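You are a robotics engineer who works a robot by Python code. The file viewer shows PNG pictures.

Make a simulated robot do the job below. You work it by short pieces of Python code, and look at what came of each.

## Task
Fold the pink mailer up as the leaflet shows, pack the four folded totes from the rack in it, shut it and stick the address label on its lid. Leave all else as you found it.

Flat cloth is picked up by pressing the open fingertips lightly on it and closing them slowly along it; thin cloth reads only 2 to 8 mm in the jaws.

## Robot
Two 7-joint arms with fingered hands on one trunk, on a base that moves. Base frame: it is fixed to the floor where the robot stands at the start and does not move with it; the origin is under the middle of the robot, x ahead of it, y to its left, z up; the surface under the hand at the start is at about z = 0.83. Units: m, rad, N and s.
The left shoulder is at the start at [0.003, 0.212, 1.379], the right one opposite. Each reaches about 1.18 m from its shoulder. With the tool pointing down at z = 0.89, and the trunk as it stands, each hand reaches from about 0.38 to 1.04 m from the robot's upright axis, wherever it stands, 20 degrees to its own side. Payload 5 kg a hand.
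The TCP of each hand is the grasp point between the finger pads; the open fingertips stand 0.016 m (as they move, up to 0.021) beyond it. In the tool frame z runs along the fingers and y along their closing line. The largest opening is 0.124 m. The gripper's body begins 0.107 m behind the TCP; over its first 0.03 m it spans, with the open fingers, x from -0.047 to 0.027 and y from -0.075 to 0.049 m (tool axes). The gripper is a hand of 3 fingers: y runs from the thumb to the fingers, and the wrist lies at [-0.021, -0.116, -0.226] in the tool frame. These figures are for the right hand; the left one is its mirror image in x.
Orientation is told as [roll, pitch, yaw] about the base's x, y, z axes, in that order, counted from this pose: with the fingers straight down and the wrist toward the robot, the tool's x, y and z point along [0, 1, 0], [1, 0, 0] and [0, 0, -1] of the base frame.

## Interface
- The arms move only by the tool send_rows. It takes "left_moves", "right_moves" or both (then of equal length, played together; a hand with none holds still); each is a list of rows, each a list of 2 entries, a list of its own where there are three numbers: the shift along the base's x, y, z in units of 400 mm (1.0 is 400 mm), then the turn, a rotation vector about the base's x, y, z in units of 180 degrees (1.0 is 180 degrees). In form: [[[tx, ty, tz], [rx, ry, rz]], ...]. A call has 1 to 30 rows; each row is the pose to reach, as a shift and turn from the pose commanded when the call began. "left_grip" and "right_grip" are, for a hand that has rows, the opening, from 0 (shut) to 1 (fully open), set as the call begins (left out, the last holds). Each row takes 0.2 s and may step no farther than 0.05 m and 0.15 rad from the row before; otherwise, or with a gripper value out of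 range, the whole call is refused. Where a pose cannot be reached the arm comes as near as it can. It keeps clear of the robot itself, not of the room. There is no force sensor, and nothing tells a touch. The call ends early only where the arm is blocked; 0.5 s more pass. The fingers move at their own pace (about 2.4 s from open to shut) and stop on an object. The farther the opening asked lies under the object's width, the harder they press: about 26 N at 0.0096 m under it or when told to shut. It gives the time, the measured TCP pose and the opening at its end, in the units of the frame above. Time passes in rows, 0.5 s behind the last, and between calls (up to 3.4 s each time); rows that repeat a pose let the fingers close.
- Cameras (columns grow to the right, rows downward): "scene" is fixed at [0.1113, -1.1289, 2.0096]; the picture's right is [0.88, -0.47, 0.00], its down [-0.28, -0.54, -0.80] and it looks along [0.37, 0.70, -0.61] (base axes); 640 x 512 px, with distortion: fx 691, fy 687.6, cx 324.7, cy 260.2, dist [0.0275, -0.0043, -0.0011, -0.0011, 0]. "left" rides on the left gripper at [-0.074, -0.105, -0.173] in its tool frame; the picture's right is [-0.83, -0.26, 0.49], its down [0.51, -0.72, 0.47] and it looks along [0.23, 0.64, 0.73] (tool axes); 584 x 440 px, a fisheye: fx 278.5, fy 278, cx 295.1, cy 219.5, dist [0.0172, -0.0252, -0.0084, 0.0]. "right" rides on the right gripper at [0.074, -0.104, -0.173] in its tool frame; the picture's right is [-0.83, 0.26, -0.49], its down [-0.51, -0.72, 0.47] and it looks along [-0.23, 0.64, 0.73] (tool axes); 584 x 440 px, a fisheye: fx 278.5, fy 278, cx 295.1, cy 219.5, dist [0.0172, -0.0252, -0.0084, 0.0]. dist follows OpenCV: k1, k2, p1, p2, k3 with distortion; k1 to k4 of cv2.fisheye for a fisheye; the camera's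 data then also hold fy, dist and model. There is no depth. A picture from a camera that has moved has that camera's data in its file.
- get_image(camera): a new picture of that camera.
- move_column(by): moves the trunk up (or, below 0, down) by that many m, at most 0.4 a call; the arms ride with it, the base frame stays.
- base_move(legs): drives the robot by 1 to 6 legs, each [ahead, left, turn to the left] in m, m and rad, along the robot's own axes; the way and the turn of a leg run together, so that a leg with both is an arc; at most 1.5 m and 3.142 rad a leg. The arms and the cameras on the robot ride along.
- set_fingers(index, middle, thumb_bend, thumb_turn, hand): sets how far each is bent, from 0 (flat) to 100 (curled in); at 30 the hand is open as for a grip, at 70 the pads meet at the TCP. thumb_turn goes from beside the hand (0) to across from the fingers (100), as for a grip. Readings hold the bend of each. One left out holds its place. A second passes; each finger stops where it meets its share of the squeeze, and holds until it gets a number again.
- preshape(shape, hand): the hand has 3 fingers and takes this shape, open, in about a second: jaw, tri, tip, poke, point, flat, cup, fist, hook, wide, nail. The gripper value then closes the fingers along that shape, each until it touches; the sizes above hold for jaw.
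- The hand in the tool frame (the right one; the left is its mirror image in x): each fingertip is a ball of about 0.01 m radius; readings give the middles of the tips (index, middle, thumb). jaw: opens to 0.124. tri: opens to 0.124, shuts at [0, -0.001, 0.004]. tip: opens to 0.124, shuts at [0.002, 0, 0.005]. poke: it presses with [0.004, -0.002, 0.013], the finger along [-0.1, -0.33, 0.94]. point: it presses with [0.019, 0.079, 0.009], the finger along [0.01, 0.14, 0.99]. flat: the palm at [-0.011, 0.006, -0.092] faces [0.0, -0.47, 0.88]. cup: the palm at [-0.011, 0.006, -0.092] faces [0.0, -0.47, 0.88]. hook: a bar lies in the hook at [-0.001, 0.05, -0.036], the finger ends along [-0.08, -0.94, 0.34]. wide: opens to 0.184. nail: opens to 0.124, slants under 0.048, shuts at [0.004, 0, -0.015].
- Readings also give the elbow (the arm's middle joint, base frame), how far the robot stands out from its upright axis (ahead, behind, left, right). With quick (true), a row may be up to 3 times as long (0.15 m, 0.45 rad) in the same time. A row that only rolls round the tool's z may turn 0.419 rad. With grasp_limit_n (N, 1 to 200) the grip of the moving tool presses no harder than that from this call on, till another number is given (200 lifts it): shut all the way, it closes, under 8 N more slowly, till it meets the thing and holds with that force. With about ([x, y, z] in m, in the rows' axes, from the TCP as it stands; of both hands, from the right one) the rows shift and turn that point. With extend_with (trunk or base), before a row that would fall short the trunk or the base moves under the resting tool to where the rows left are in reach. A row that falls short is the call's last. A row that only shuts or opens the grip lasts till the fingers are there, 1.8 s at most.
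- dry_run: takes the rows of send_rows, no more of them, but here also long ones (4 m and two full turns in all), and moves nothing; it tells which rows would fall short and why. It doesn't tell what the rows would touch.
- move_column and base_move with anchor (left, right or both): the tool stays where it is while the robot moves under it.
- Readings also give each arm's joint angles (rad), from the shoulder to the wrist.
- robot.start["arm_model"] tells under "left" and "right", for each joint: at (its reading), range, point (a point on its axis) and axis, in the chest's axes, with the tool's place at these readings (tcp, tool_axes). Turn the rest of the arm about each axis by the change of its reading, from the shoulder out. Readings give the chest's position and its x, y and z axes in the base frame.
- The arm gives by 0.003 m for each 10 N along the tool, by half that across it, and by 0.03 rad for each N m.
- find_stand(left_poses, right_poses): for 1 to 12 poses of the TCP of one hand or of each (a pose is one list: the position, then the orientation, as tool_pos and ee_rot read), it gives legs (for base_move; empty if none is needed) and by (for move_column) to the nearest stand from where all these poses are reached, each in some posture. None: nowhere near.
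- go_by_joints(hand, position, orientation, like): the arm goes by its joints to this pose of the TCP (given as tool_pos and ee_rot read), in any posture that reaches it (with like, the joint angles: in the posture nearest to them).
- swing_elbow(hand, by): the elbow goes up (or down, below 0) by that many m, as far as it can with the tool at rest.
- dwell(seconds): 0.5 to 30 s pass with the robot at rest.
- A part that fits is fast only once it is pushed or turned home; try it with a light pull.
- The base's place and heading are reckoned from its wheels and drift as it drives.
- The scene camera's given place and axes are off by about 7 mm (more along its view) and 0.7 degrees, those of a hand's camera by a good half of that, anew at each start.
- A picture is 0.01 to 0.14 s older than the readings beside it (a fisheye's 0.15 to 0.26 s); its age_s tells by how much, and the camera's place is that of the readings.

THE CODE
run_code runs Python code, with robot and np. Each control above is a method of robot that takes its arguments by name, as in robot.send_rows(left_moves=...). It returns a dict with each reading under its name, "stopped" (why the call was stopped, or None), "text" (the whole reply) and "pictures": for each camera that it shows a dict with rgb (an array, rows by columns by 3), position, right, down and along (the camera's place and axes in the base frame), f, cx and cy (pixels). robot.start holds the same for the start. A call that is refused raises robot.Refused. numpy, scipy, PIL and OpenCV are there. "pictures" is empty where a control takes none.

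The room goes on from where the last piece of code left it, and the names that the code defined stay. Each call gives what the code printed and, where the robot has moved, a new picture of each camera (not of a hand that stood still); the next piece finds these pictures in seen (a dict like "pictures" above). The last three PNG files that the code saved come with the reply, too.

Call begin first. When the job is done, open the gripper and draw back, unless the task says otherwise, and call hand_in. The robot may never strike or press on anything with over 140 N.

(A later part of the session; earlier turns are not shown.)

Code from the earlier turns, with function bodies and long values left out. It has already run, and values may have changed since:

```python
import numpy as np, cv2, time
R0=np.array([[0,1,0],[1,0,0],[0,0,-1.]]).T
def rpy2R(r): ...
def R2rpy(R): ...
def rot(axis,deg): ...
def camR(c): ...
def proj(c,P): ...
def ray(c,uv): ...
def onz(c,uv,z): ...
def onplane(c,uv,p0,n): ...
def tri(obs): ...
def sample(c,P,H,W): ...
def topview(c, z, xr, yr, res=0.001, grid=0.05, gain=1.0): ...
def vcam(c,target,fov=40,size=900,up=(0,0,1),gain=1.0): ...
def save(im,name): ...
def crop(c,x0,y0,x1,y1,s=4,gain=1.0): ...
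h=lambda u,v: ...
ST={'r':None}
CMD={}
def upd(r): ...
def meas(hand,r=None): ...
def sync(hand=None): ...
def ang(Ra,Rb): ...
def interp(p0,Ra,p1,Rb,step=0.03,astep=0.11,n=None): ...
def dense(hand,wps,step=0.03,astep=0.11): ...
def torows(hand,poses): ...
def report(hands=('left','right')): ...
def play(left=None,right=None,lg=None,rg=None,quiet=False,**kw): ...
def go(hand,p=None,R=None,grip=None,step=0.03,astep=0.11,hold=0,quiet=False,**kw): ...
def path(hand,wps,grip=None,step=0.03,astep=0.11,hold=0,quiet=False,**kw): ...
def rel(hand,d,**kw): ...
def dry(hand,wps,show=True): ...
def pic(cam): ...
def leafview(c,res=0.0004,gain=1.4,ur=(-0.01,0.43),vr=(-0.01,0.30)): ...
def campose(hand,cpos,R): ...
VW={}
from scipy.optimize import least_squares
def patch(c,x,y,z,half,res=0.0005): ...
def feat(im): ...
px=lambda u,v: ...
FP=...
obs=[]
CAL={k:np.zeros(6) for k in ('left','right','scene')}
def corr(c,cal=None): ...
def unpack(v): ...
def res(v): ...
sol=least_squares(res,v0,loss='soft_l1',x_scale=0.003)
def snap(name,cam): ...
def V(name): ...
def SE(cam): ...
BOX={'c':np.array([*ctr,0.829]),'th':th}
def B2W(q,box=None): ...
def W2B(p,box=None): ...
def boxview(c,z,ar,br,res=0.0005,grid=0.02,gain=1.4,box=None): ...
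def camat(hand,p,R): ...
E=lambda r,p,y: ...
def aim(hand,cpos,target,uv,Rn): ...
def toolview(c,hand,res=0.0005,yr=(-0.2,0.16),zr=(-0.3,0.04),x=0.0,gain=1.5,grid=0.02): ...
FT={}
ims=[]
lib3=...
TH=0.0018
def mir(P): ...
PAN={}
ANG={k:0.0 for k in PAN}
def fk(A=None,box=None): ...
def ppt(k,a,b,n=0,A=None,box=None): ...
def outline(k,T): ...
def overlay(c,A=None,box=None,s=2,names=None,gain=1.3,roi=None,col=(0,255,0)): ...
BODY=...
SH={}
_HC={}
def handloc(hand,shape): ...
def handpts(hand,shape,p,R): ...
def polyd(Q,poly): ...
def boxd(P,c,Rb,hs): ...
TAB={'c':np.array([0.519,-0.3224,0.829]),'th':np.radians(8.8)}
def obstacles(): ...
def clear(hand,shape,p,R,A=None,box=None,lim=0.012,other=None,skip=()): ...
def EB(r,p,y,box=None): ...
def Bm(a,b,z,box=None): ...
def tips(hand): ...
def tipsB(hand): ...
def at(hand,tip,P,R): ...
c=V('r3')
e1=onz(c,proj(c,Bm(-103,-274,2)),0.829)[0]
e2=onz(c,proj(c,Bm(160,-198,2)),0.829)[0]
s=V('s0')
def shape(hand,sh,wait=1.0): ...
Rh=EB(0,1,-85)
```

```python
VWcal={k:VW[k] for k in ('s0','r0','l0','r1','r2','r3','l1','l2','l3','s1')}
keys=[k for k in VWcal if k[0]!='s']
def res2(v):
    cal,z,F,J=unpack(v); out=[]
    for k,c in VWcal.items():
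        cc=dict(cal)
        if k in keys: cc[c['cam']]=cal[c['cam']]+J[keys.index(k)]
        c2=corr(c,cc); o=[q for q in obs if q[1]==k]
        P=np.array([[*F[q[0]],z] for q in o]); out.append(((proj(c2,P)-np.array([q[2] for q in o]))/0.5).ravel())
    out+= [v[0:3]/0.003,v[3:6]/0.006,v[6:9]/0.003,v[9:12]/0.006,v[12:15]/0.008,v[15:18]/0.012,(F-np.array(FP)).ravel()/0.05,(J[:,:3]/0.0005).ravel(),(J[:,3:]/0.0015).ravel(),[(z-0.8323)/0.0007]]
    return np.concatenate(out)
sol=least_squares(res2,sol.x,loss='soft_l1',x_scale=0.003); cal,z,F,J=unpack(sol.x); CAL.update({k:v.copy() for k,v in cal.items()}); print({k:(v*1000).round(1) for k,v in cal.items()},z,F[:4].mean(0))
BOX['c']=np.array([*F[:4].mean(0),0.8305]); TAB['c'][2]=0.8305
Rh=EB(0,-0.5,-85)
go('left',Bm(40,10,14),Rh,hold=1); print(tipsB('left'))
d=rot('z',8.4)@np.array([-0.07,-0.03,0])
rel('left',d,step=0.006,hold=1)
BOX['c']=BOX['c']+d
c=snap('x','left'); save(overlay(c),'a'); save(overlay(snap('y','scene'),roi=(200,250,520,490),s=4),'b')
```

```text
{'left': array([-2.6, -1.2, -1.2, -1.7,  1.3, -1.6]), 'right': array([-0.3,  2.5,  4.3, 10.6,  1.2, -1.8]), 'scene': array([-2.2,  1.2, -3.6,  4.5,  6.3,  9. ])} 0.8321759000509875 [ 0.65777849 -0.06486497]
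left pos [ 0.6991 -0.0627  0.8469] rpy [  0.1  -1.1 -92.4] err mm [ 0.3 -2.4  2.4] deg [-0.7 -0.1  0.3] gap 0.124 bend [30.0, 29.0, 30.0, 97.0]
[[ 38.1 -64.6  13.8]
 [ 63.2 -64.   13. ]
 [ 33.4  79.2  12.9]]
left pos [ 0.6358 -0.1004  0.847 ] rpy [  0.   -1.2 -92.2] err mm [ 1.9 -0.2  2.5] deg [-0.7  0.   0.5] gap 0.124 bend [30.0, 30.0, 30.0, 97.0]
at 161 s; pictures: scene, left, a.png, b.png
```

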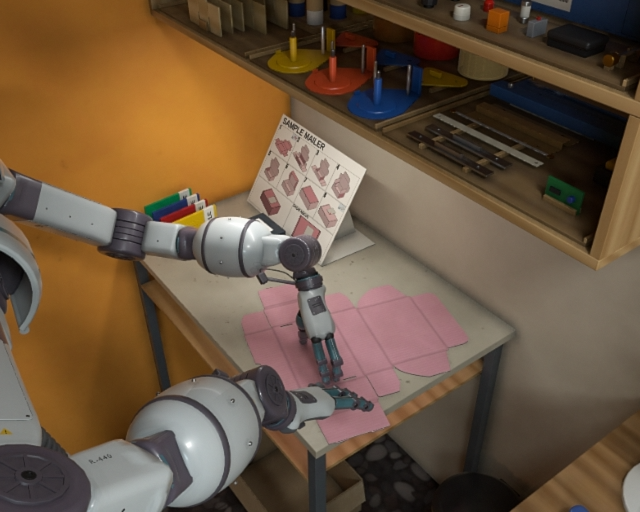

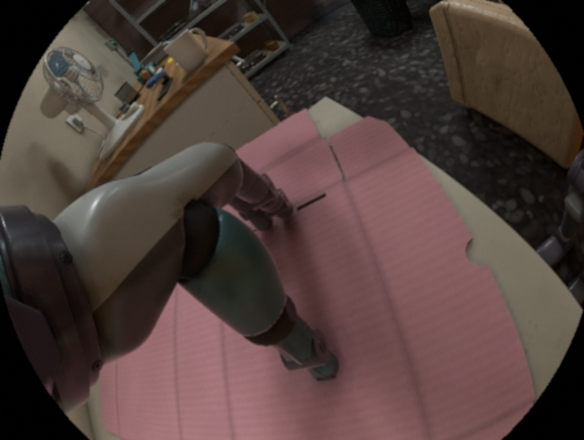

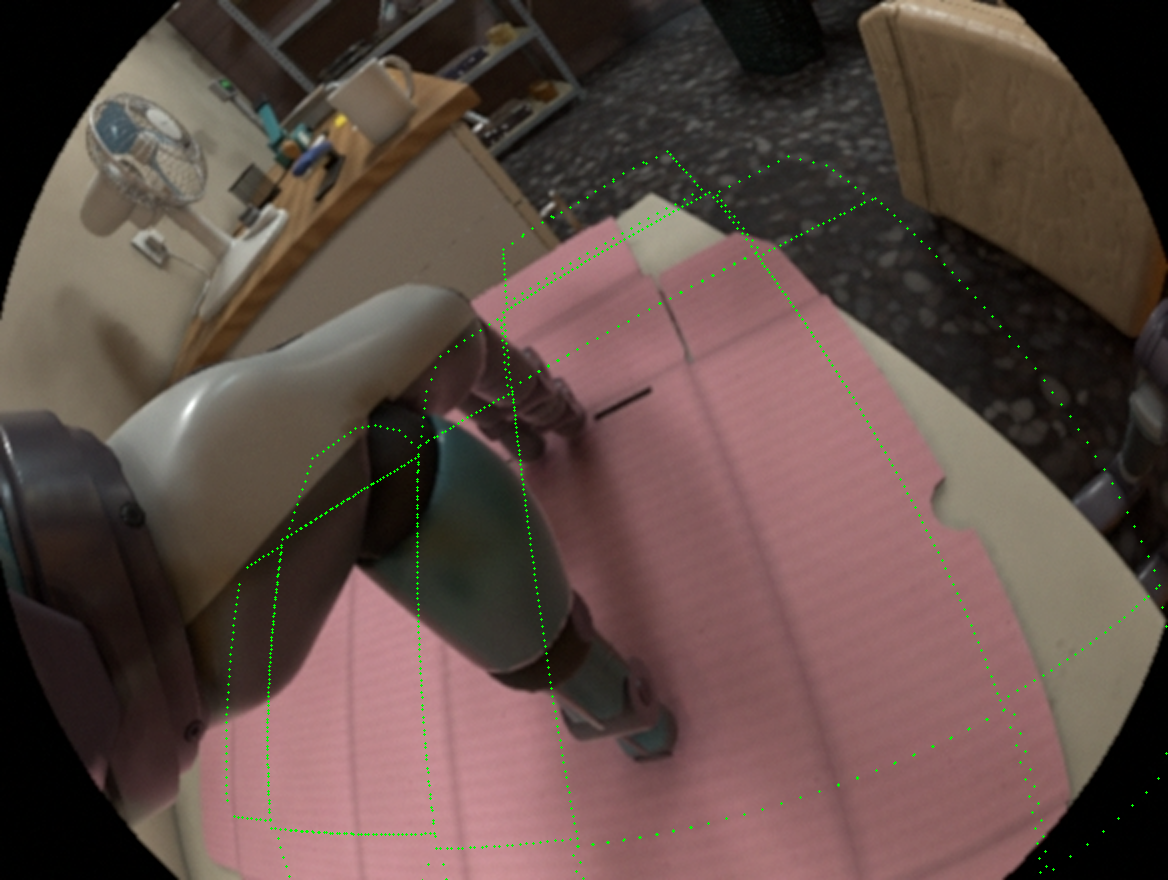

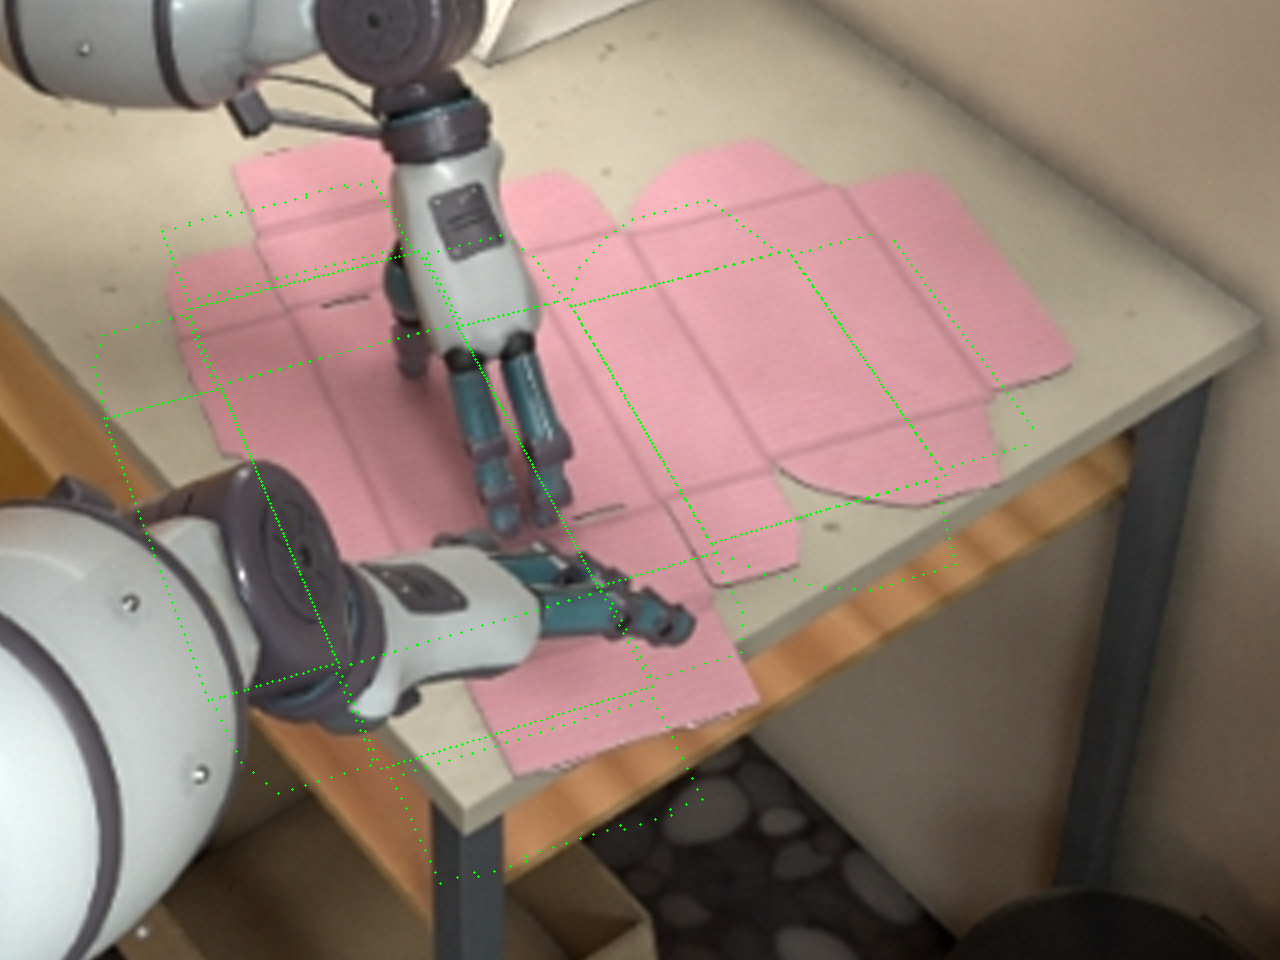

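```python
BOX['c']=BOX['c']-d
rel('left',[0,0,0.07],quiet=True)
shape('left','flat')
MID=(-14.5,130.5,-23.5)
def level(hand,yaw,pitch):
    t=np.array(ST['r'][hand+'_fingertips']); best=None
    for r in np.arange(-30,30,0.25):
        R=EB(r,pitch,yaw); dz=(R@(t[0]-t[1]))[2]
        if best is None or abs(dz)<best[0]: best=(abs(dz),r)
    return best[1]
r_=level('left',-70,-12); print(r_)
Rh=EB(r_,-12,-70)
w=at('left',MID,Bm(62,-15,13),Rh); print(clear('left','flat',*w,lim=0.03))
go('left',*at('left',MID,Bm(62,-15,60),Rh))
go('left',*at('left',MID,Bm(62,-15,20),Rh),step=0.015)
for z in (16,13,11,9,7):
    go('left',*at('left',MID,Bm(62,-15,z),Rh),hold=1,quiet=True); p,R=meas('left'); print(z,((p-CMD['left'][0])*1000).round(1),ST['r']['left_fingertips'][:2],tipsB('left')[:,2])
```

```text
left flat [2.0, 0.0, 32.0, 0.0] [[-0.016, 0.1138, -0.0243], [0.0149, 0.131, -0.0243], [-0.0503, 0.0697, -0.0577]]
-6.75
{'base': (0.6, 'middle'), 'K': (7.8, 'middle'), 'table': (2.4, 'middle')}
left pos [0.6735 0.0272 0.8414] rpy [ -6.8 -12.1 -77.7] err mm [-0.8 -1.4 -0.8] deg [-0.1 -0.   0. ] gap 0.0001 bend [1.0, 0.0, 70.0, 0.0]
left pos [0.6733 0.0262 0.802 ] rpy [ -6.9 -12.1 -77.7] err mm [-1.  -2.4 -0.2] deg [-0.2  0.1 -0. ] gap 0.0001 bend [1.0, 0.0, 70.0, 0.0]
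16 [-0.6 -0.3  0.1] [[-0.016, 0.1151, -0.025], [0.0149, 0.131, -0.0243]] [17.9 17.  43.6]
13 [-1.3 -0.3  0.9] [[-0.016, 0.1151, -0.025], [0.0149, 0.131, -0.0243]] [15.7 14.8 41.4]
11 [-0.7 -0.6 -0. ] [[-0.016, 0.1151, -0.025], [0.0149, 0.131, -0.0243]] [12.8 11.9 38.5]
9 [ 0.1 -1.7  0.6] [[-0.016, 0.1151, -0.025], [0.0142, 0.1308, -0.0248]] [11.8 11.5 37.3]
7 [-1.1 -1.2  1.3] [[-0.0164, 0.1158, -0.0268], [0.015, 0.1323, -0.0253]] [12.9 11.4 36.3]
at 169 s; pictures: scene, left
```

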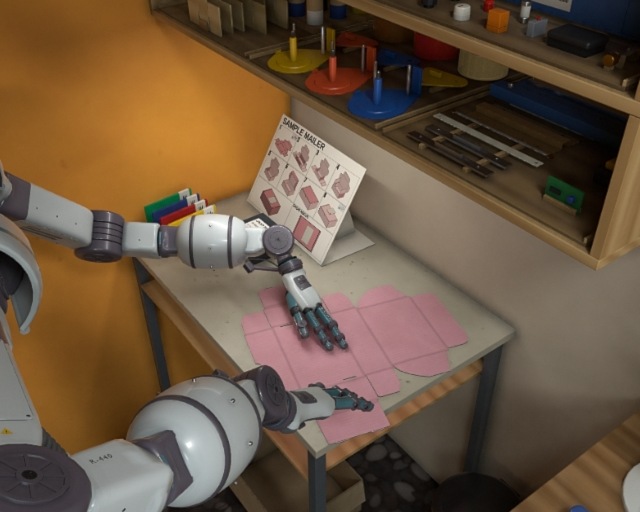

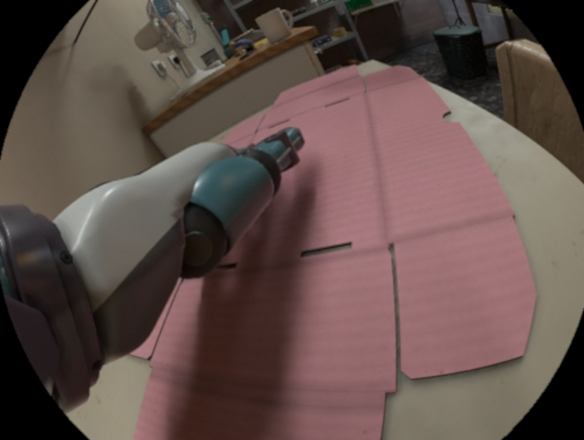

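```python
d1=d*0.4
rel('left',d1,step=0.005,hold=1); print(ST['r']['left_fingertips'])
BOX['c']=BOX['c']+d1
save(overlay(snap('y','scene'),roi=(200,250,520,490),s=4),'b')
```

```text
left pos [0.6459 0.0113 0.7901] rpy [ -6.8 -12.6 -77.3] err mm [-2.4 -1.4  0.9] deg [-0.6 -0.1  0.4] gap 0.0001 bend [0.0, 0.0, 70.0, 0.0]
[[-0.016, 0.1187, -0.0313], [0.0162, 0.1308, -0.0241], [-0.051, 0.0688, -0.0572]]
at 171 s; pictures: scene, left, b.png
```

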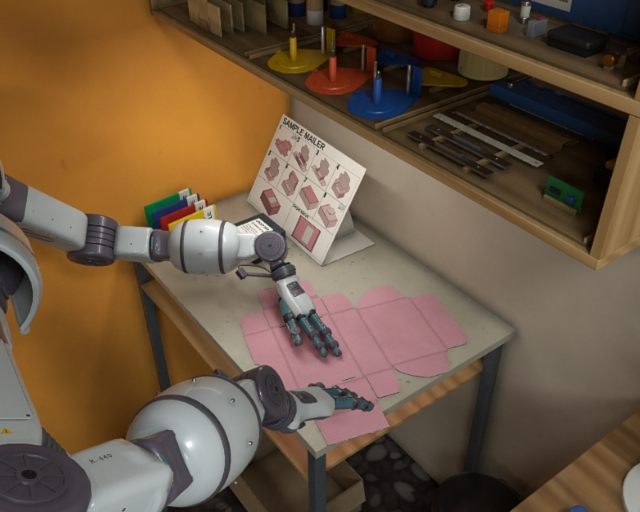

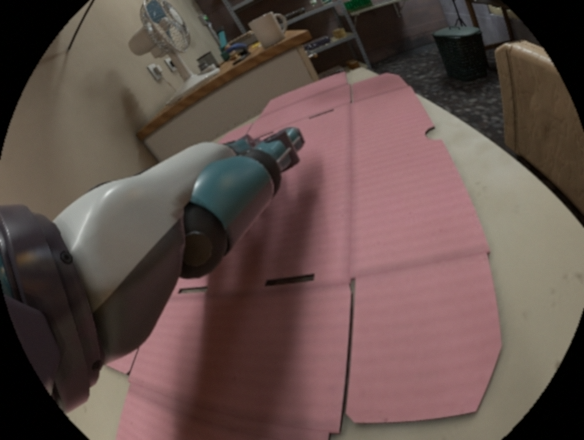

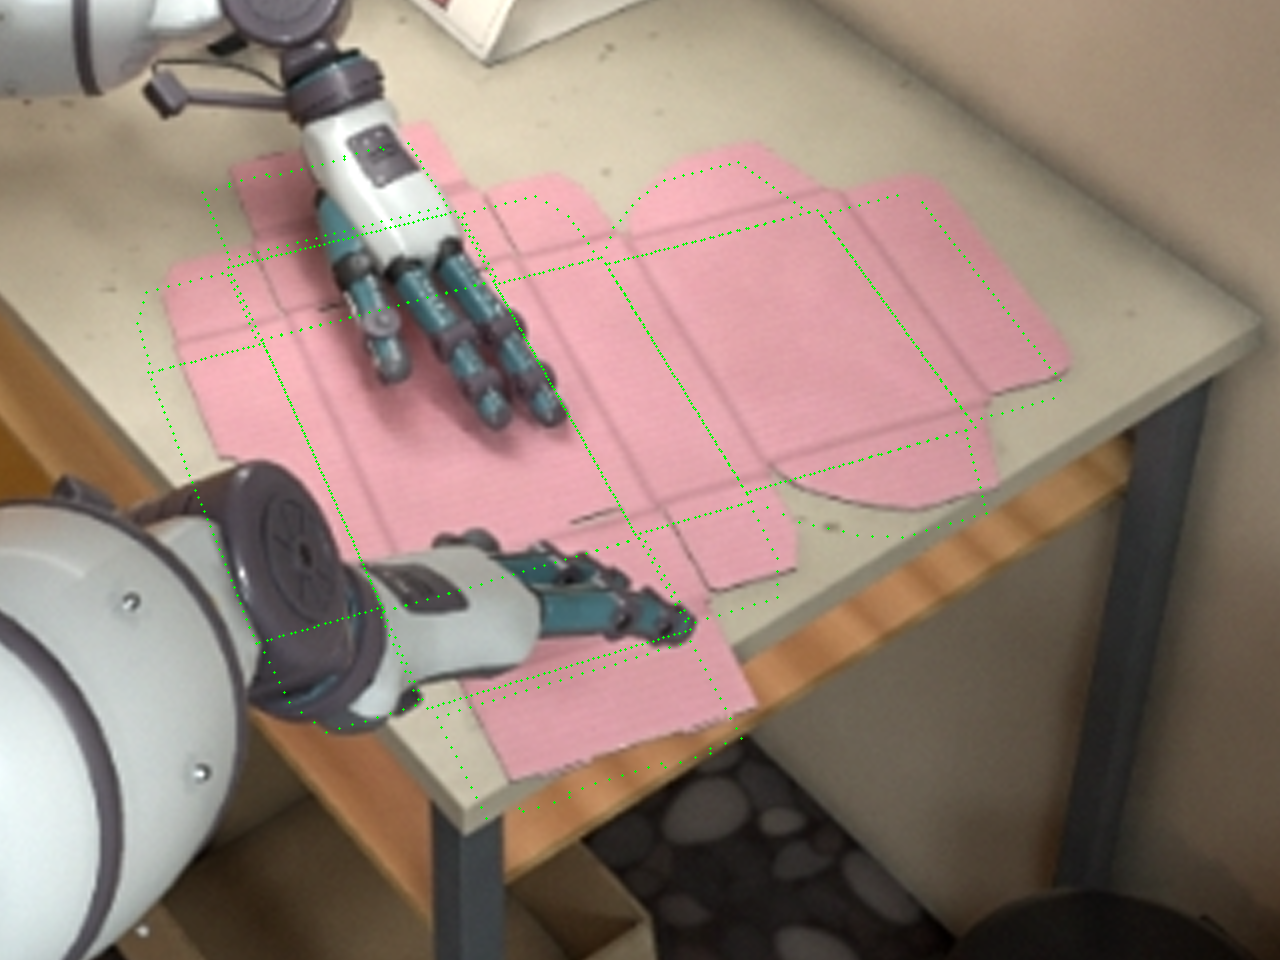

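```python
BOX['c']=BOX['c']-d1*0.87
rel('left',[0,0,-0.005],hold=1); print(ST['r']['left_fingertips'],tipsB('left'))
rel('left',d1,step=0.004,hold=1); print(ST['r']['left_fingertips'],tipsB('left'))
save(overlay(snap('y','scene'),roi=(200,250,520,490),s=4),'b')
```

```text
left pos [0.6472 0.012  0.786 ] rpy [ -6.8 -13.2 -77.6] err mm [-1.1 -0.7  1.8] deg [-1.2 -0.2  0.1] gap 0.0001 bend [0.0, 0.0, 70.0, 0.0]
[[-0.016, 0.1187, -0.0313], [0.0144, 0.1324, -0.0262], [-0.051, 0.0688, -0.0572]] [[  7.9 -28.4  14.8]
 [ 41.  -32.6   9.5]
 [-40.9  12.8  32.4]]
left pos [ 0.6244 -0.0027  0.7886] rpy [ -6.8 -13.6 -77.1] err mm [2.  0.6 4.4] deg [-1.6 -0.3  0.7] gap 0.0001 bend [0.0, 0.0, 70.0, 0.0]
[[-0.016, 0.1187, -0.0313], [0.0142, 0.1304, -0.0232], [-0.051, 0.0688, -0.0572]] [[-11.8 -45.4  18. ]
 [ 20.4 -48.3   9.5]
 [-61.   -4.6  35.3]]
at 174 s; pictures: scene, left, b.png
```

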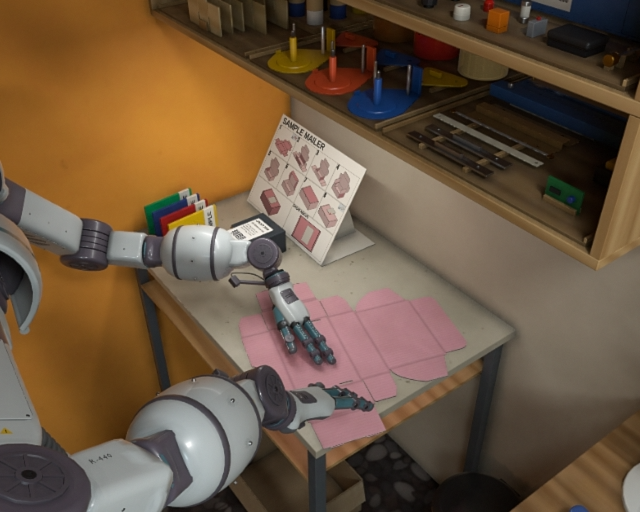

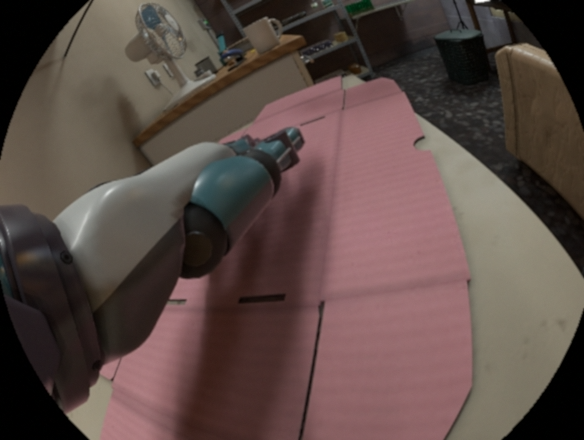

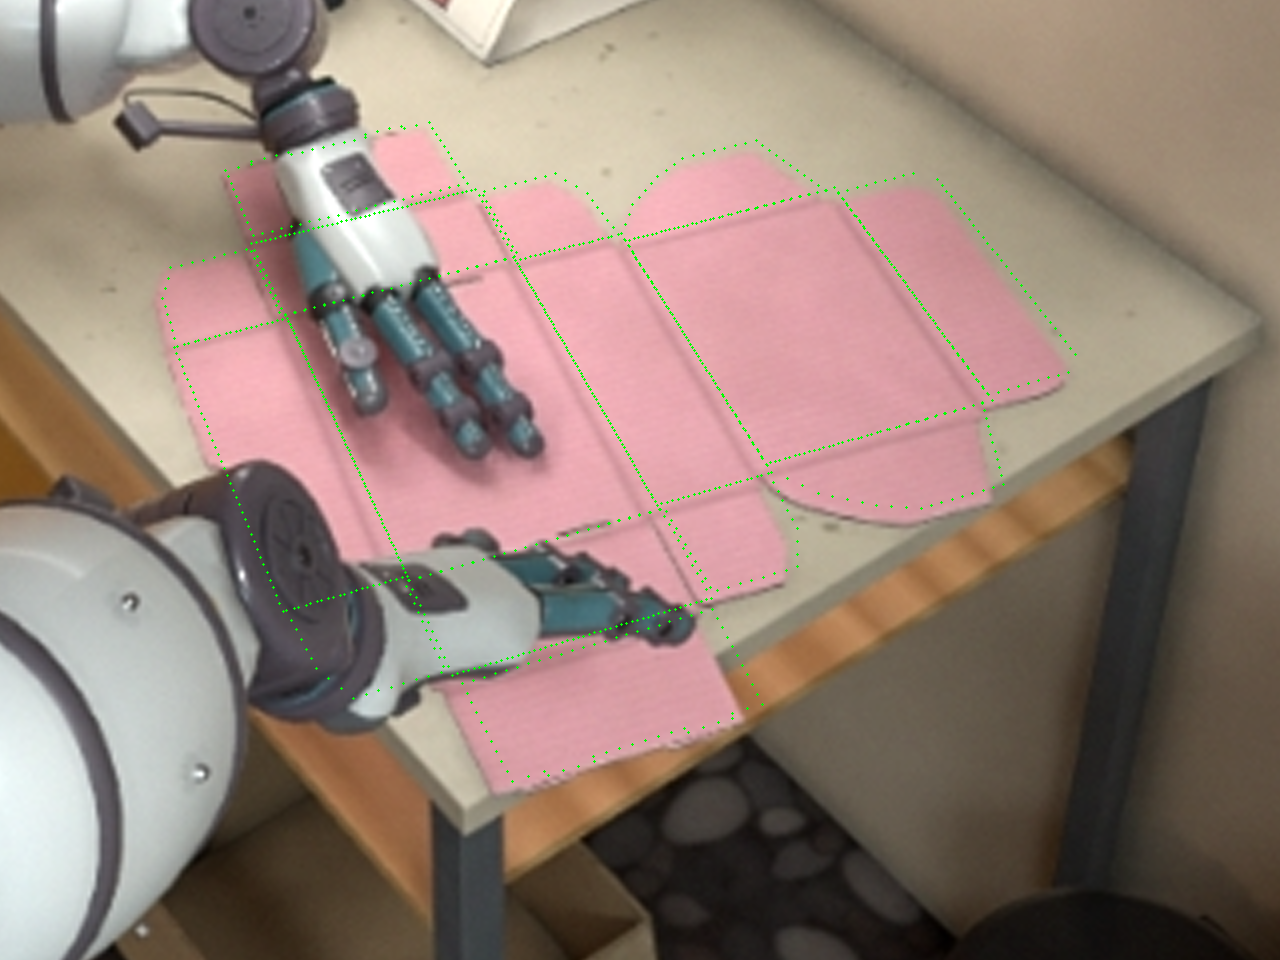

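```python
lib4 = r'''
from scipy.optimize import least_squares
from scipy.ndimage import map_coordinates
def pinkmask(c):
    im=cv2.GaussianBlur(c['rgb'].astype(np.float32),(0,0),0.7)+3; r,g,b=im[...,0],im[...,1],im[...,2]
    return (r/g>1.17)&(r/g<1.95)&(b/g>0.93)&(b/g<1.3)&(r/b>1.08)&(r>45)
def edgepts(names,ds=0.005):
    out=[]
    for k in names:
        P=np.array(PAN[k][3],float)/1000
        for i in range(len(P)):
            A_,B_=P[i],P[(i+1)%len(P)]; L=np.linalg.norm(B_-A_)
            if L<0.008: continue
            n=max(1,int(L/ds)); t=(B_-A_)/L
            for s in (np.arange(n)+0.5)/n: out.append((k,*(A_+(B_-A_)*s),*t))
    return np.array([o[0] for o in out]),np.array([o[1:] for o in out])
def worldpts(nm,Q,T):
    P=np.zeros((len(Q),3)); D=np.zeros((len(Q),3))
    for k in set(nm):
        m=nm==k; R,t=T[k]; P[m]=Q[m,:2]@R[:,:2].T+t; D[m]=Q[m,2:]@R[:,:2].T
    return P,D
def visible(c,P,nm,T):
    o=np.array(c['position']); vis=np.ones(len(P),bool); Ld=np.linalg.norm(P-o,axis=1)
    for k in PAN:
        R,t=T[k]; ol=(o-t)@R; Pl=(P-t)@R
        with np.errstate(divide='ignore',invalid='ignore'): s=ol[2]/(ol[2]-Pl[:,2])
        m=(s>0)&((1-s)*Ld>0.004)&(nm!=k)&np.isfinite(s)
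        if m.any():
            X=ol+(Pl[m]-ol)*s[m,None]; X[:,2]=0; hit=polyd(X,PAN[k][3])+TH/2<1e-6; vis[np.where(m)[0][hit]]=False
    return vis
def fit(cams,free=(),pose=True,names=None,rad=(10,6,4,3,2),A=None,box=None,commit=True,tie=None):
    A=dict(ANG,**(A or {})); box=dict(box or BOX); free=list(free)
    nm,Q=edgepts(names or [k for k in PAN if k[0]!='s'])
    def setp(v):
        b=dict(box); a=dict(A); i=0
        if pose: b['c']=box['c']+[v[0]/1000,v[1]/1000,0]; b['th']=box['th']+np.radians(v[2]); i=3
        for j,k in enumerate(free): a[k]=A[k]+v[i+j]
        return a,b
    v=np.zeros(3*pose+len(free)); pre=[]
    for c in cams:
        im=np.log(cv2.GaussianBlur(c['rgb'].astype(np.float32),(0,0),0.8)+12)
        pre.append((im[...,1],im[...,0]-im[...,1],pinkmask(c).astype(np.float32)))
    for r_ in rad:
        a,b=setp(v); T=fk(a,b); P,D=worldpts(nm,Q,T); M=[]
        for c,(G,C,K) in zip(cams,pre):
            uv=proj(c,P); t=proj(c,P+D*0.001)-uv; t/=np.linalg.norm(t,axis=1)[:,None]+1e-9; n=np.stack([-t[:,1],t[:,0]],1)
            H,W=G.shape; ok=visible(c,P,nm,T)&(uv[:,0]>8)&(uv[:,1]>8)&(uv[:,0]<W-8)&(uv[:,1]<H-8)&((P-c['position'])@c['along']>0.02)
            if c['model']=='fisheye': ok&=np.hypot(uv[:,0]-c['cx'],uv[:,1]-c['cy'])<285
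            idx=np.where(ok)[0]
            if len(idx)==0: M.append(None); continue
            s=np.arange(-r_-2.5,r_+2.51,0.5); g=uv[idx,None]+n[idx,None]*s[:,None]
            sm=lambda I: np.mean([map_coordinates(I,[(g+t[idx,None]*o)[...,1],(g+t[idx,None]*o)[...,0]],order=1,mode='nearest') for o in (-1.5,0,1.5)],0)
            g1,g2,kk=sm(G),sm(C),sm(K)
            st=np.hypot(g1[:,6:-4]-g1[:,4:-6],2.5*(g2[:,6:-4]-g2[:,4:-6]))
            ridge=np.maximum(0,np.minimum(g1[:,:-10],g1[:,10:])-g1[:,5:-5])*(np.minimum(kk[:,:-10],kk[:,10:])>0.5)
            st=np.where((ridge>0.025).any(1)[:,None]&(kk.min(1)>0.5)[:,None],ridge,st)*(np.maximum(kk[:,:-10],kk[:,10:])>0.6)
            ss=s[5:-5]; j=(np.minimum(st,0.15+0.1*st)*np.exp(-0.5*(ss/(0.9*r_))**2)).argmax(1); good=st[np.arange(len(idx)),j]>0.025
            M.append((idx[good],(uv[idx]+n[idx]*ss[j][:,None])[good],n[idx][good]))
        def rs(v):
            a,b=setp(v); P,_=worldpts(nm,Q,fk(a,b))
            return np.concatenate([((proj(c,P[m[0]])-m[1])*m[2]).sum(1) for c,m in zip(cams,M) if m is not None]+[v*0.01])
        s_=least_squares(rs,v,loss='cauchy',f_scale=max(0.7,r_/5)); v=s_.x
    a,b=setp(v); r=rs(v)
    print('fit: c',b['c'].round(4),'th %.2f'%np.degrees(b['th']),{k:round(float(a[k]),1) for k in free},'n',len(r),'med px %.2f'%np.median(np.abs(r)),'shift',v[:3*pose].round(1))
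    if commit: BOX.update(b); ANG.update(a)
    return a,b
def look(cams=('scene','left','right')):
    global CUR
    CUR={k:snap('cur_'+k,k) for k in cams}; return list(CUR.values())
def sroi(c,m=20):
    T=fk(); uv=proj(c,np.vstack([outline(k,T) for k in PAN])); H,W=c['rgb'].shape[:2]
    return (max(0,int(uv[:,0].min())-m),max(0,int(uv[:,1].min())-m),min(W,int(uv[:,0].max())+m),min(H,int(uv[:,1].max())+m))
def show(cams=None,**kw):
    for k in (cams or CUR):
        c=CUR[k]; save(overlay(c,roi=sroi(c),s=4,**kw) if k=='scene' else overlay(c,**kw),'o_'+k)
def toT(p): return (W2B(p,TAB)*1000).round(1)
'''
open('lib4.py','w').write(lib4); exec(lib4)
cs=look(); fit(cs); show(['scene','left'])
print([toT(Bm(-149.5,b,0)) for b in (-114,-50,0)])
```

```text
fit: c [ 0.6445 -0.0708  0.8305] th -8.45 {} n 2735 med px 0.49 shift [-9.9 -3.9 -0.7]
[array([-14. , 166.2,   0. ]), array([  4.6, 227.5,   0. ]), array([ 19.1, 275.3,   0. ])]
at 174 s; pictures: o_scene.png, o_left.png
```

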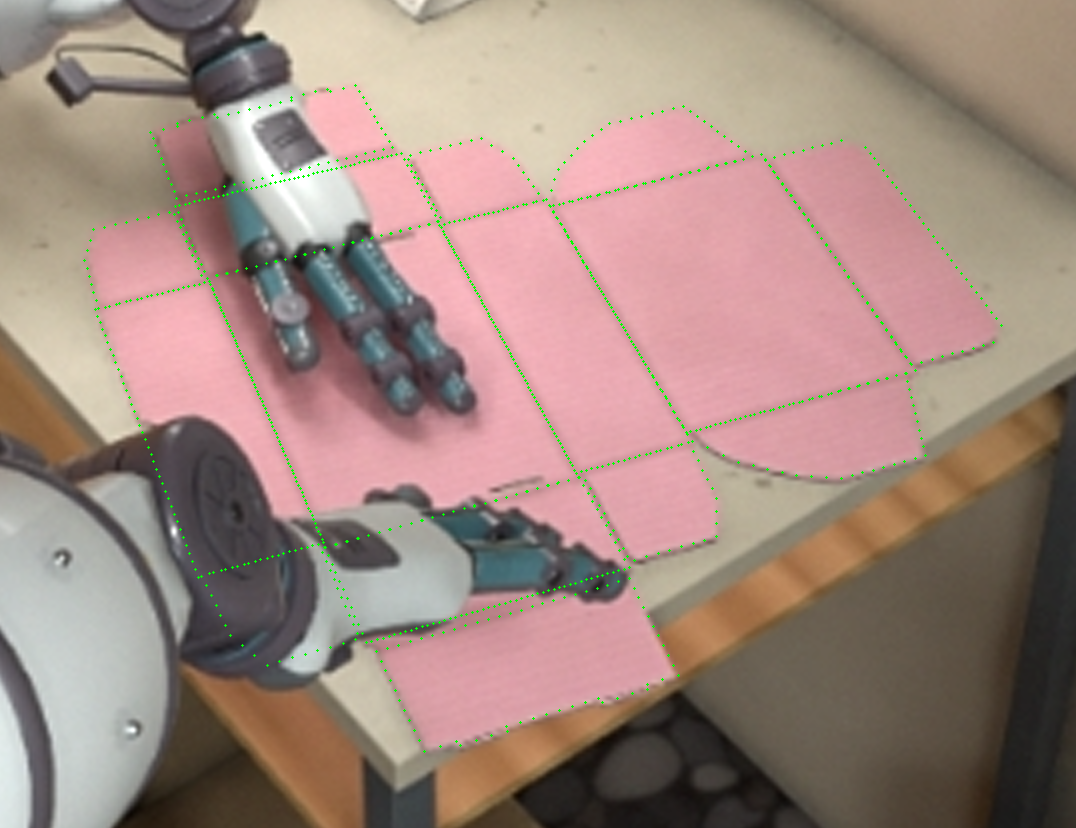

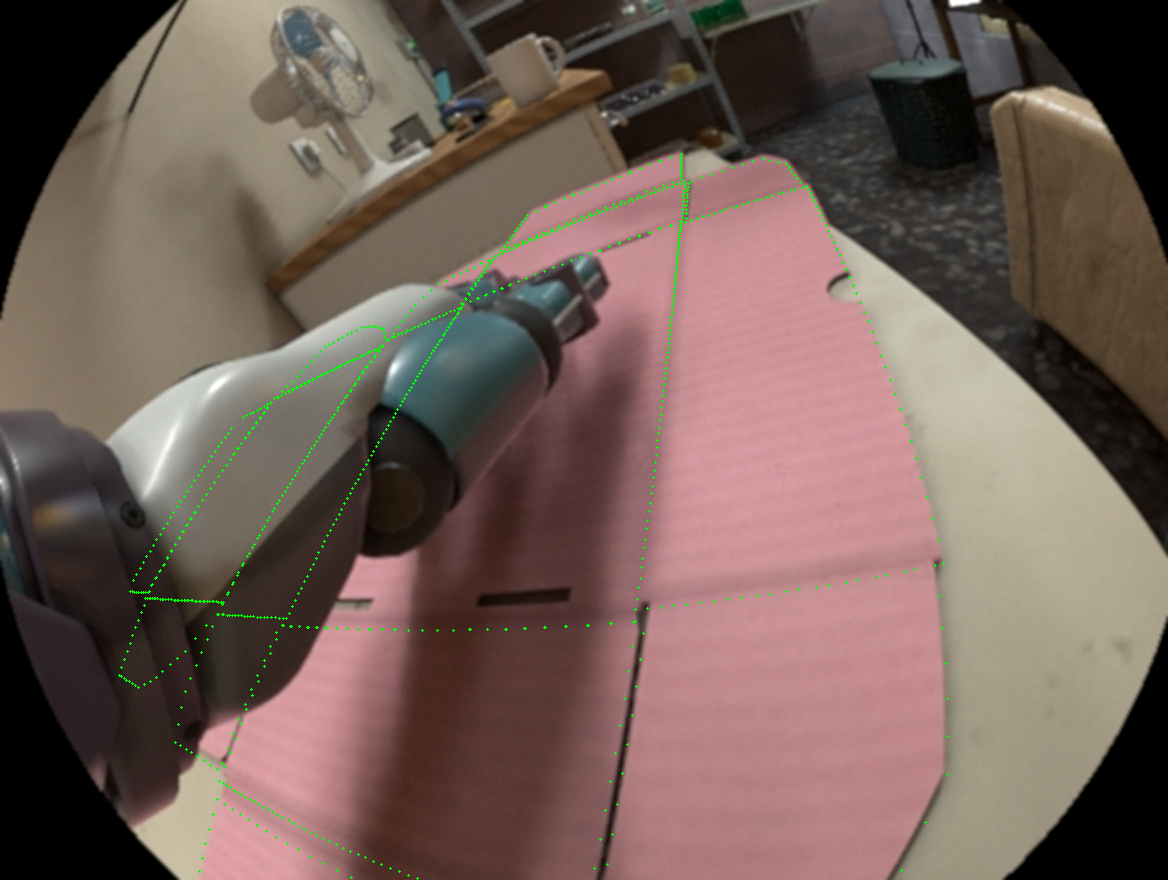

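```python
u_=rot('z',8.4)@np.array([1.,0,0]); v_=rot('z',8.4)@np.array([0,1.,0])
for i in range(2):
    rel('left',-0.03*u_,step=0.005,hold=1)
    BOX['c']=BOX['c']-0.015*u_
    cs=look(); fit([CUR['scene']]); fit(cs,rad=(4,3,2))
print([toT(Bm(-149.5,b,0)) for b in (-114,-50,0)], tipsB('left'))
show(['scene'])
```

```text
left pos [ 0.5941 -0.0099  0.7883] rpy [ -6.7 -13.6 -77.1] err mm [ 1.4 -2.2  4.1] deg [-1.6 -0.4  0.7] gap 0.0001 bend [0.0, 0.0, 70.0, 0.0]
fit: c [ 0.6334 -0.0717  0.8305] th -9.83 {} n 1116 med px 0.03 shift [ 3.7  1.3 -1.4]
fit: c [ 0.633  -0.0717  0.8305] th -9.57 {} n 2734 med px 0.50 shift [-0.3 -0.   0.3]
left pos [ 0.5642 -0.0138  0.7888] rpy [ -6.7 -13.5 -77.1] err mm [ 1.2 -1.7  4.6] deg [-1.5 -0.4  0.7] gap 0.0001 bend [0.0, 0.0, 70.0, 0.0]
fit: c [ 0.6187 -0.0737  0.8305] th -10.93 {} n 1049 med px 0.02 shift [ 0.6  0.2 -1.4]
fit: c [ 0.6191 -0.0735  0.8305] th -10.63 {} n 2595 med px 0.50 shift [0.4 0.2 0.3]
[array([-41.9, 174. ,   0. ]), array([-21. , 234.5,   0. ]), array([ -4.7, 281.8,   0. ])] [[-33.1 -55.1  18.1]
 [  0.8 -56.8  10.5]
 [-84.4 -16.9  35.4]]
at 177 s; pictures: scene, left, o_scene.png
```

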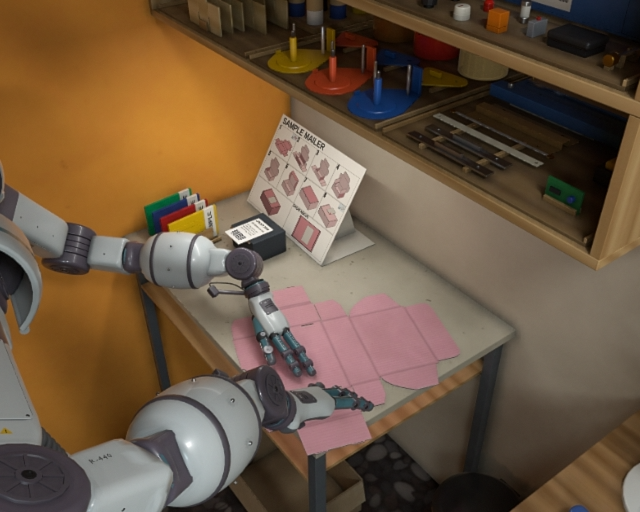

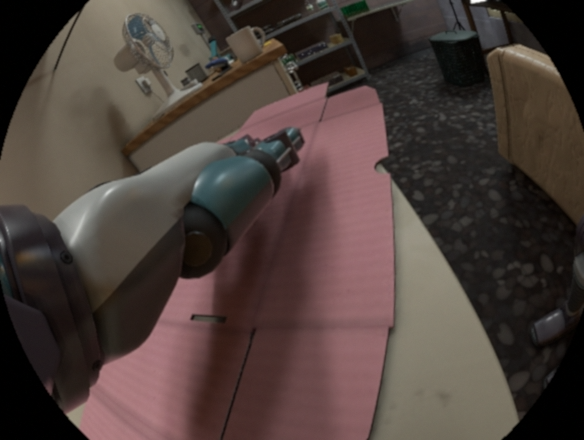

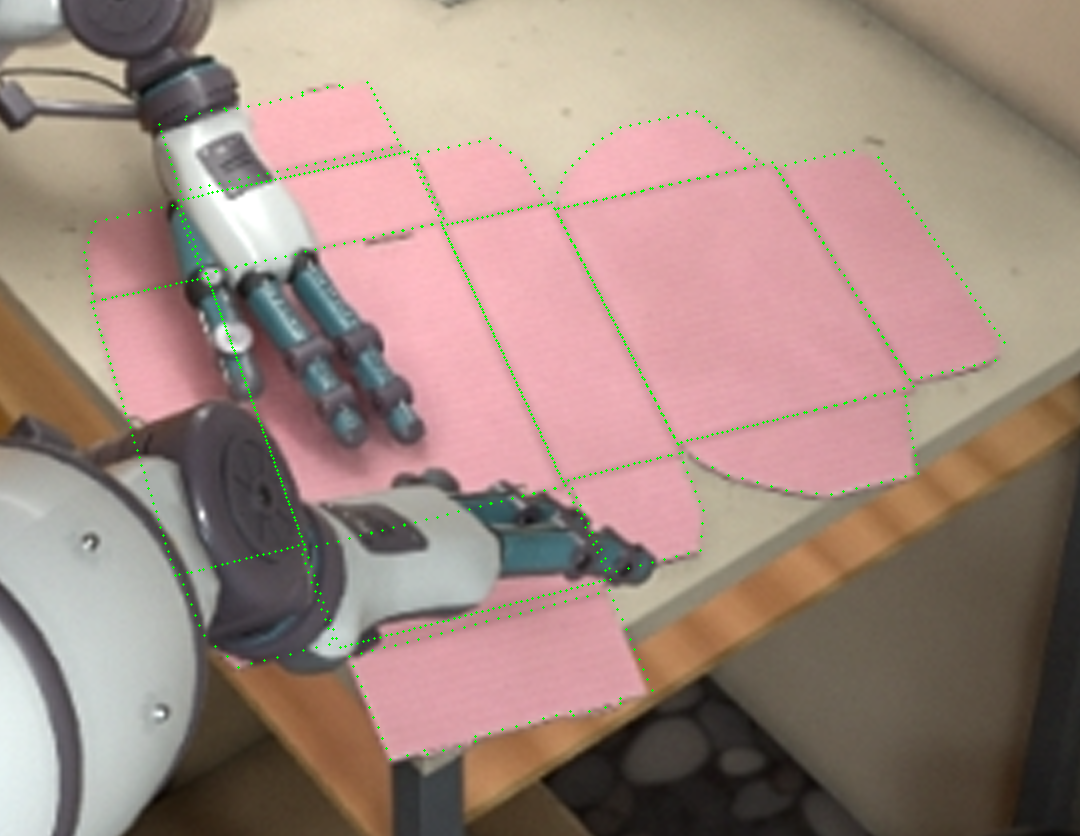

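```python
rel('left',[0,0,0.07],quiet=True)
shape('left','jaw',1.5)
cs=look(); fit(cs,rad=(4,3,2))
Rh=EB(0,-0.5,-90); hold=(Bm(3,-20,13),Rh)
go('left',Bm(3,-20,60),Rh); go('left',Bm(3,-20,24),Rh); go('left',*hold,step=0.004,hold=1); print(tipsB('left'))
Rr_=EB(0,-12,32)
def Farc(th,b=-75,r=57,R=None): return at('right',MID,ppt('F',-76.5-r,b,-11.5,{'F':th}),Rr_ if R is None else R)
pre=at('right',MID,Bm(-175,-100,-25),Rr_); pre2=at('right',MID,Bm(-134,-75,-25),Rr_)
for w in (pre,pre2): print(clear('right','flat',*w))
for th in (0,15,30,60,90,110,130,140): print(th,clear('right','flat',*Farc(th),A={'F':th},other=('jaw',*hold)),clear('left','jaw',*hold,A={'F':th},skip=('base','table')))
dry('right',[at('right',MID,Bm(-190,-110,60),Rr_),pre,pre2,Farc(45),Farc(90),Farc(130)])
```

```text
left jaw [31.0, 30.0, 18.0, 99.0] [[-0.0086, 0.0712, 0.0035], [0.0146, 0.0719, 0.0046], [0.003, -0.074, 0.0007]]
fit: c [ 0.6258 -0.0663  0.8305] th -11.75 {} n 1507 med px 0.83 shift [ 6.7  7.1 -1.1]
left pos [ 0.6244 -0.0873  0.8914] rpy [  -0.2   -0.4 -102. ] err mm [-0.2 -0.8  0.9] deg [ 0.1  0.1 -0.2] gap 0.1156 bend [31.0, 30.0, 33.0, 97.0]
left pos [ 0.6253 -0.0857  0.8553] rpy [-1.000e-01 -4.000e-01 -1.019e+02] err mm [0.7 0.8 0.8] deg [ 0.1  0.1 -0.1] gap 0.1156 bend [31.0, 30.0, 33.0, 97.0]
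left pos [ 0.6241 -0.0867  0.8473] rpy [ 1.000e-01 -9.000e-01 -1.019e+02] err mm [-0.5 -0.2  3.8] deg [-0.4 -0.  -0.1] gap 0.1156 bend [31.0, 30.0, 33.0, 97.0]
[[ -6.2 -91.5  14.4]
 [ 17.  -92.3  13.3]
 [  2.7  52.8  13.3]]
{}
{'F': (0.2, 'middle'), 'table': (-2.2, 'middle')}
0 {'F': (-9.3, 'middle'), 'table': (-2.7, 'middle')} {}
15 {'F': (-5.6, 'middle'), 'table': (-0.8, 'middle')} {}
30 {'F': (-1.3, 'middle'), 'table': (9.6, 'middle')} {}
60 {'F': (1.2, 'middle')} {}
90 {'F': (0.9, 'middle')} {}
110 {'F': (0.7, 'middle')} {}
130 {'F': (0.5, 'middle'), 'other': (22.2, 'middle-index')} {'F': (11.7, 'index')}
140 {'F': (0.4, 'middle'), 'other': (14.2, 'middle-index')} {'F': (2.9, 'index')}
every row is in reach
right fingertips at the last pose, as now bent (base frame): [[0.54, -0.104, 0.885], [0.564, -0.13, 0.882], [0.478, -0.09, 0.903]]
at 184 s; pictures: scene, left
```

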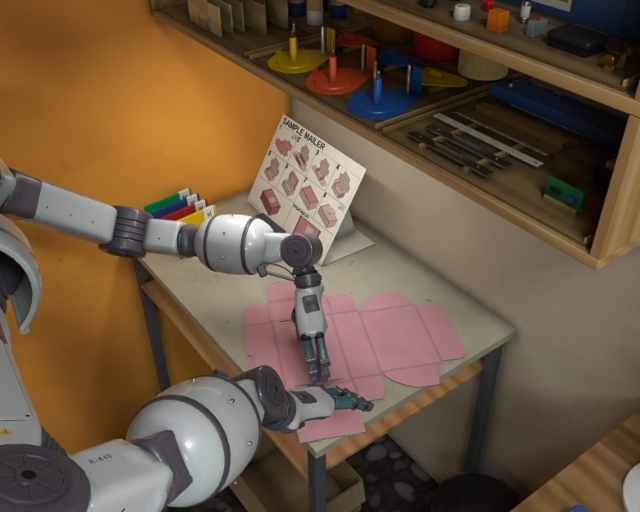

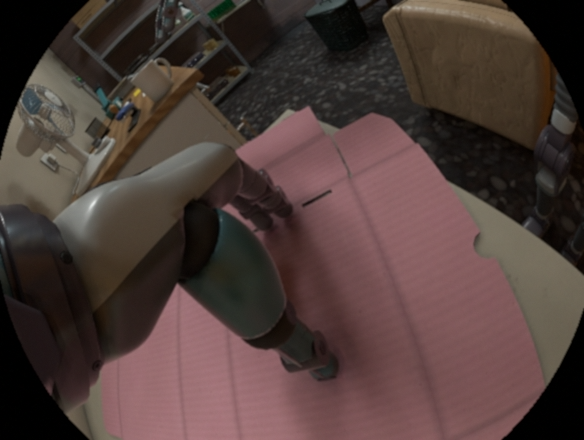

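```python
cs=look(); BOX['c']=BOX['c']+[0.015,0.01,0]; BOX['th']-=0.03
fit([CUR['scene']],rad=(16,12,8,5,3)); fit(cs,rad=(6,4,3,2)); show(['scene'])
print([toT(Bm(-149.5,b,0)) for b in (-114,-50,0)], tipsB('left'))
```

```text
fit: c [ 0.6445 -0.0516  0.8305] th -16.84 {} n 1114 med px 0.08 shift [ 3.7  4.7 -3.4]
fit: c [ 0.6451 -0.0507  0.8305] th -16.78 {} n 2683 med px 0.48 shift [0.6 0.9 0.1]
[array([-18.2, 212.2,   0. ]), array([  9.1, 270.1,   0. ]), array([ 30.3, 315.4,   0. ])] [[ -12.2 -112.2   14.4]
 [  11.  -110.9   13.3]
 [ -15.9   32.3   13.3]]
at 186 s; pictures: o_scene.png
```

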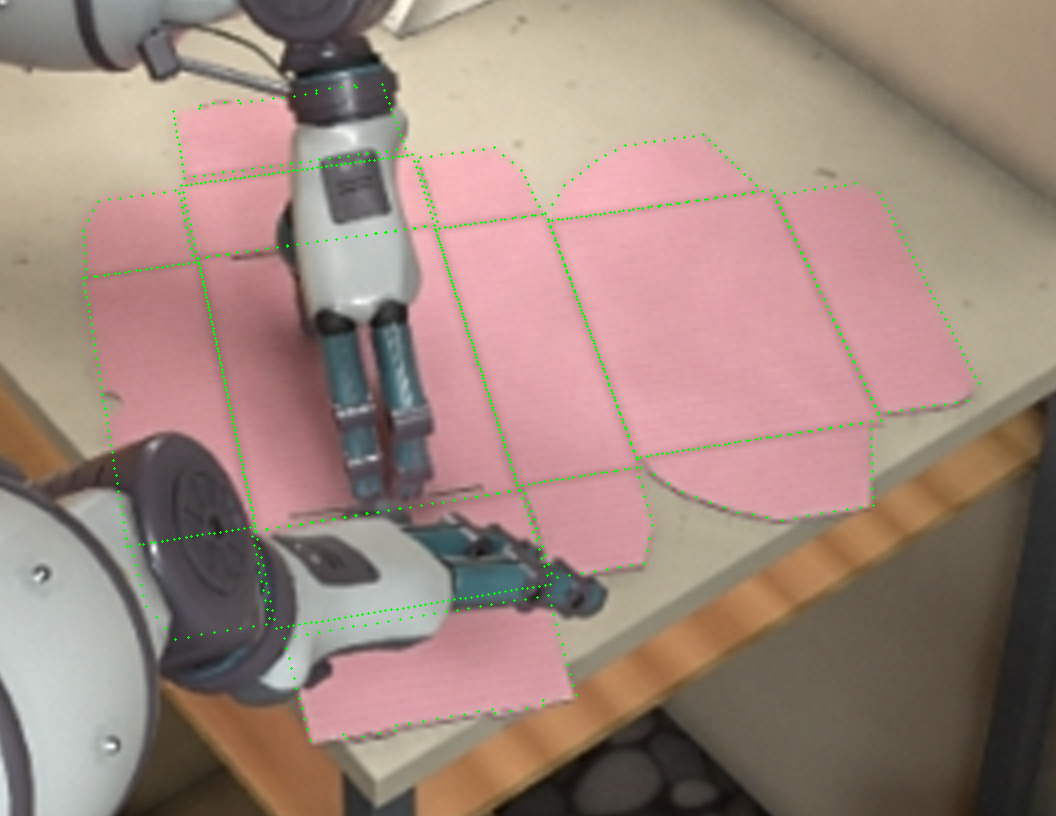

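```python
rel('left',[0,0,0.06],quiet=True); go('left',(0.66,0.17,0.98),E(0,0,-75),quiet=True)
Rd=E(0,-10,25)
w=at('right',MID,Bm(60,60,12),Rd); print(clear('right','flat',*w,other=('jaw',*CMD['left']),lim=0.03))
go('right',*at('right',MID,Bm(60,60,90),Rd))
go('right',*at('right',MID,Bm(60,60,18),Rd),step=0.015)
go('right',*at('right',MID,Bm(60,60,3),Rd),step=0.004,hold=1); print(tipsB('right'))
for i in range(3):
    rel('right',-0.03*u_,step=0.005,hold=1)
    BOX['c']=BOX['c']-0.013*u_
    cs=look(); fit([CUR['scene']],rad=(12,8,5,3)); fit(cs,rad=(4,3,2)); print([toT(Bm(-149.5,b,0)) for b in (-114,-50,0)], tipsB('right')[1])
show(['scene'])
```

```text
{'base': (-0.4, 'middle'), 'K': (8.9, 'middle'), 'table': (1.4, 'middle')}
right pos [ 0.6023 -0.0504  0.8723] rpy [ 0.1 -9.8 24.8] err mm [ 1.4 -0.4 -2.4] deg [-0.   0.2 -0.2] gap 0.1191 bend [0.0, 0.0, 32.0, 0.0]
right pos [ 0.6005 -0.049   0.8005] rpy [  0. -10.  25.] err mm [-0.4  1.  -2.2] deg [-0.  0. -0.] gap 0.1191 bend [0.0, 0.0, 32.0, 0.0]
right pos [ 0.601  -0.0483  0.7883] rpy [  0.1 -11.1  24.8] err mm [0.1 1.7 0.6] deg [ 0.5 -1.  -0.2] gap 0.1191 bend [0.0, 0.0, 32.0, 0.0]
[[ 28.8  75.9  11.5]
 [ 61.   62.2  10.3]
 [-35.6  66.2  28.3]]
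right pos [ 0.5738 -0.0517  0.7906] rpy [  0.  -11.4  24.8] err mm [2.5 2.7 2.9] deg [ 0.6 -1.3 -0.2] gap 0.0001 bend [0.0, 0.0, 32.0, 0.0]
fit: c [ 0.6333 -0.0544  0.8305] th -15.48 {} n 1263 med px 0.07 shift [ 1.1 -1.8  1.3]
fit: c [ 0.6322 -0.0559  0.8305] th -15.48 {} n 2680 med px 0.50 shift [-1.  -1.4 -0. ]
[array([-30.7, 204.8,   0. ]), array([ -4.8, 263.4,   0. ]), array([ 15.5, 309.1,   0. ])] [46.2 57.3  9.2]
right pos [ 0.5441 -0.0577  0.7927] rpy [  0.1 -11.4  24.8] err mm [2.5 1.1 5. ] deg [ 0.7 -1.2 -0.2] gap 0.0001 bend [0.0, 0.0, 32.0, 0.0]
fit: c [ 0.6208 -0.058   0.8305] th -14.22 {} n 1264 med px 0.03 shift [ 1.4 -0.2  1.3]
fit: c [ 0.6205 -0.0597  0.8305] th -14.25 {} n 2755 med px 0.49 shift [-0.3 -1.7 -0. ]
[array([-41.9, 198.9,   0. ]), array([-17.2, 257.9,   0. ]), array([  2. , 304.1,   0. ])] [30.6 49.7 11.3]
right pos [ 0.5156 -0.0597  0.7919] rpy [ -0.1 -11.5  24.7] err mm [3.7 3.5 4.2] deg [ 0.6 -1.3 -0.3] gap 0.0001 bend [0.0, 0.0, 32.0, 0.0]
fit: c [ 0.6091 -0.0603  0.8305] th -12.92 {} n 1277 med px 0.01 shift [1.5 1.3 1.3]
fit: c [ 0.6084 -0.0619  0.8305] th -12.96 {} n 2834 med px 0.50 shift [-0.7 -1.5 -0. ]
[array([-53. , 194.4,   0. ]), array([-29.7, 254. ,   0. ]), array([-11.5, 300.6,   0. ])] [15.7 45.3 10.6]
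at 205 s; pictures: scene, right, left, o_scene.png
```

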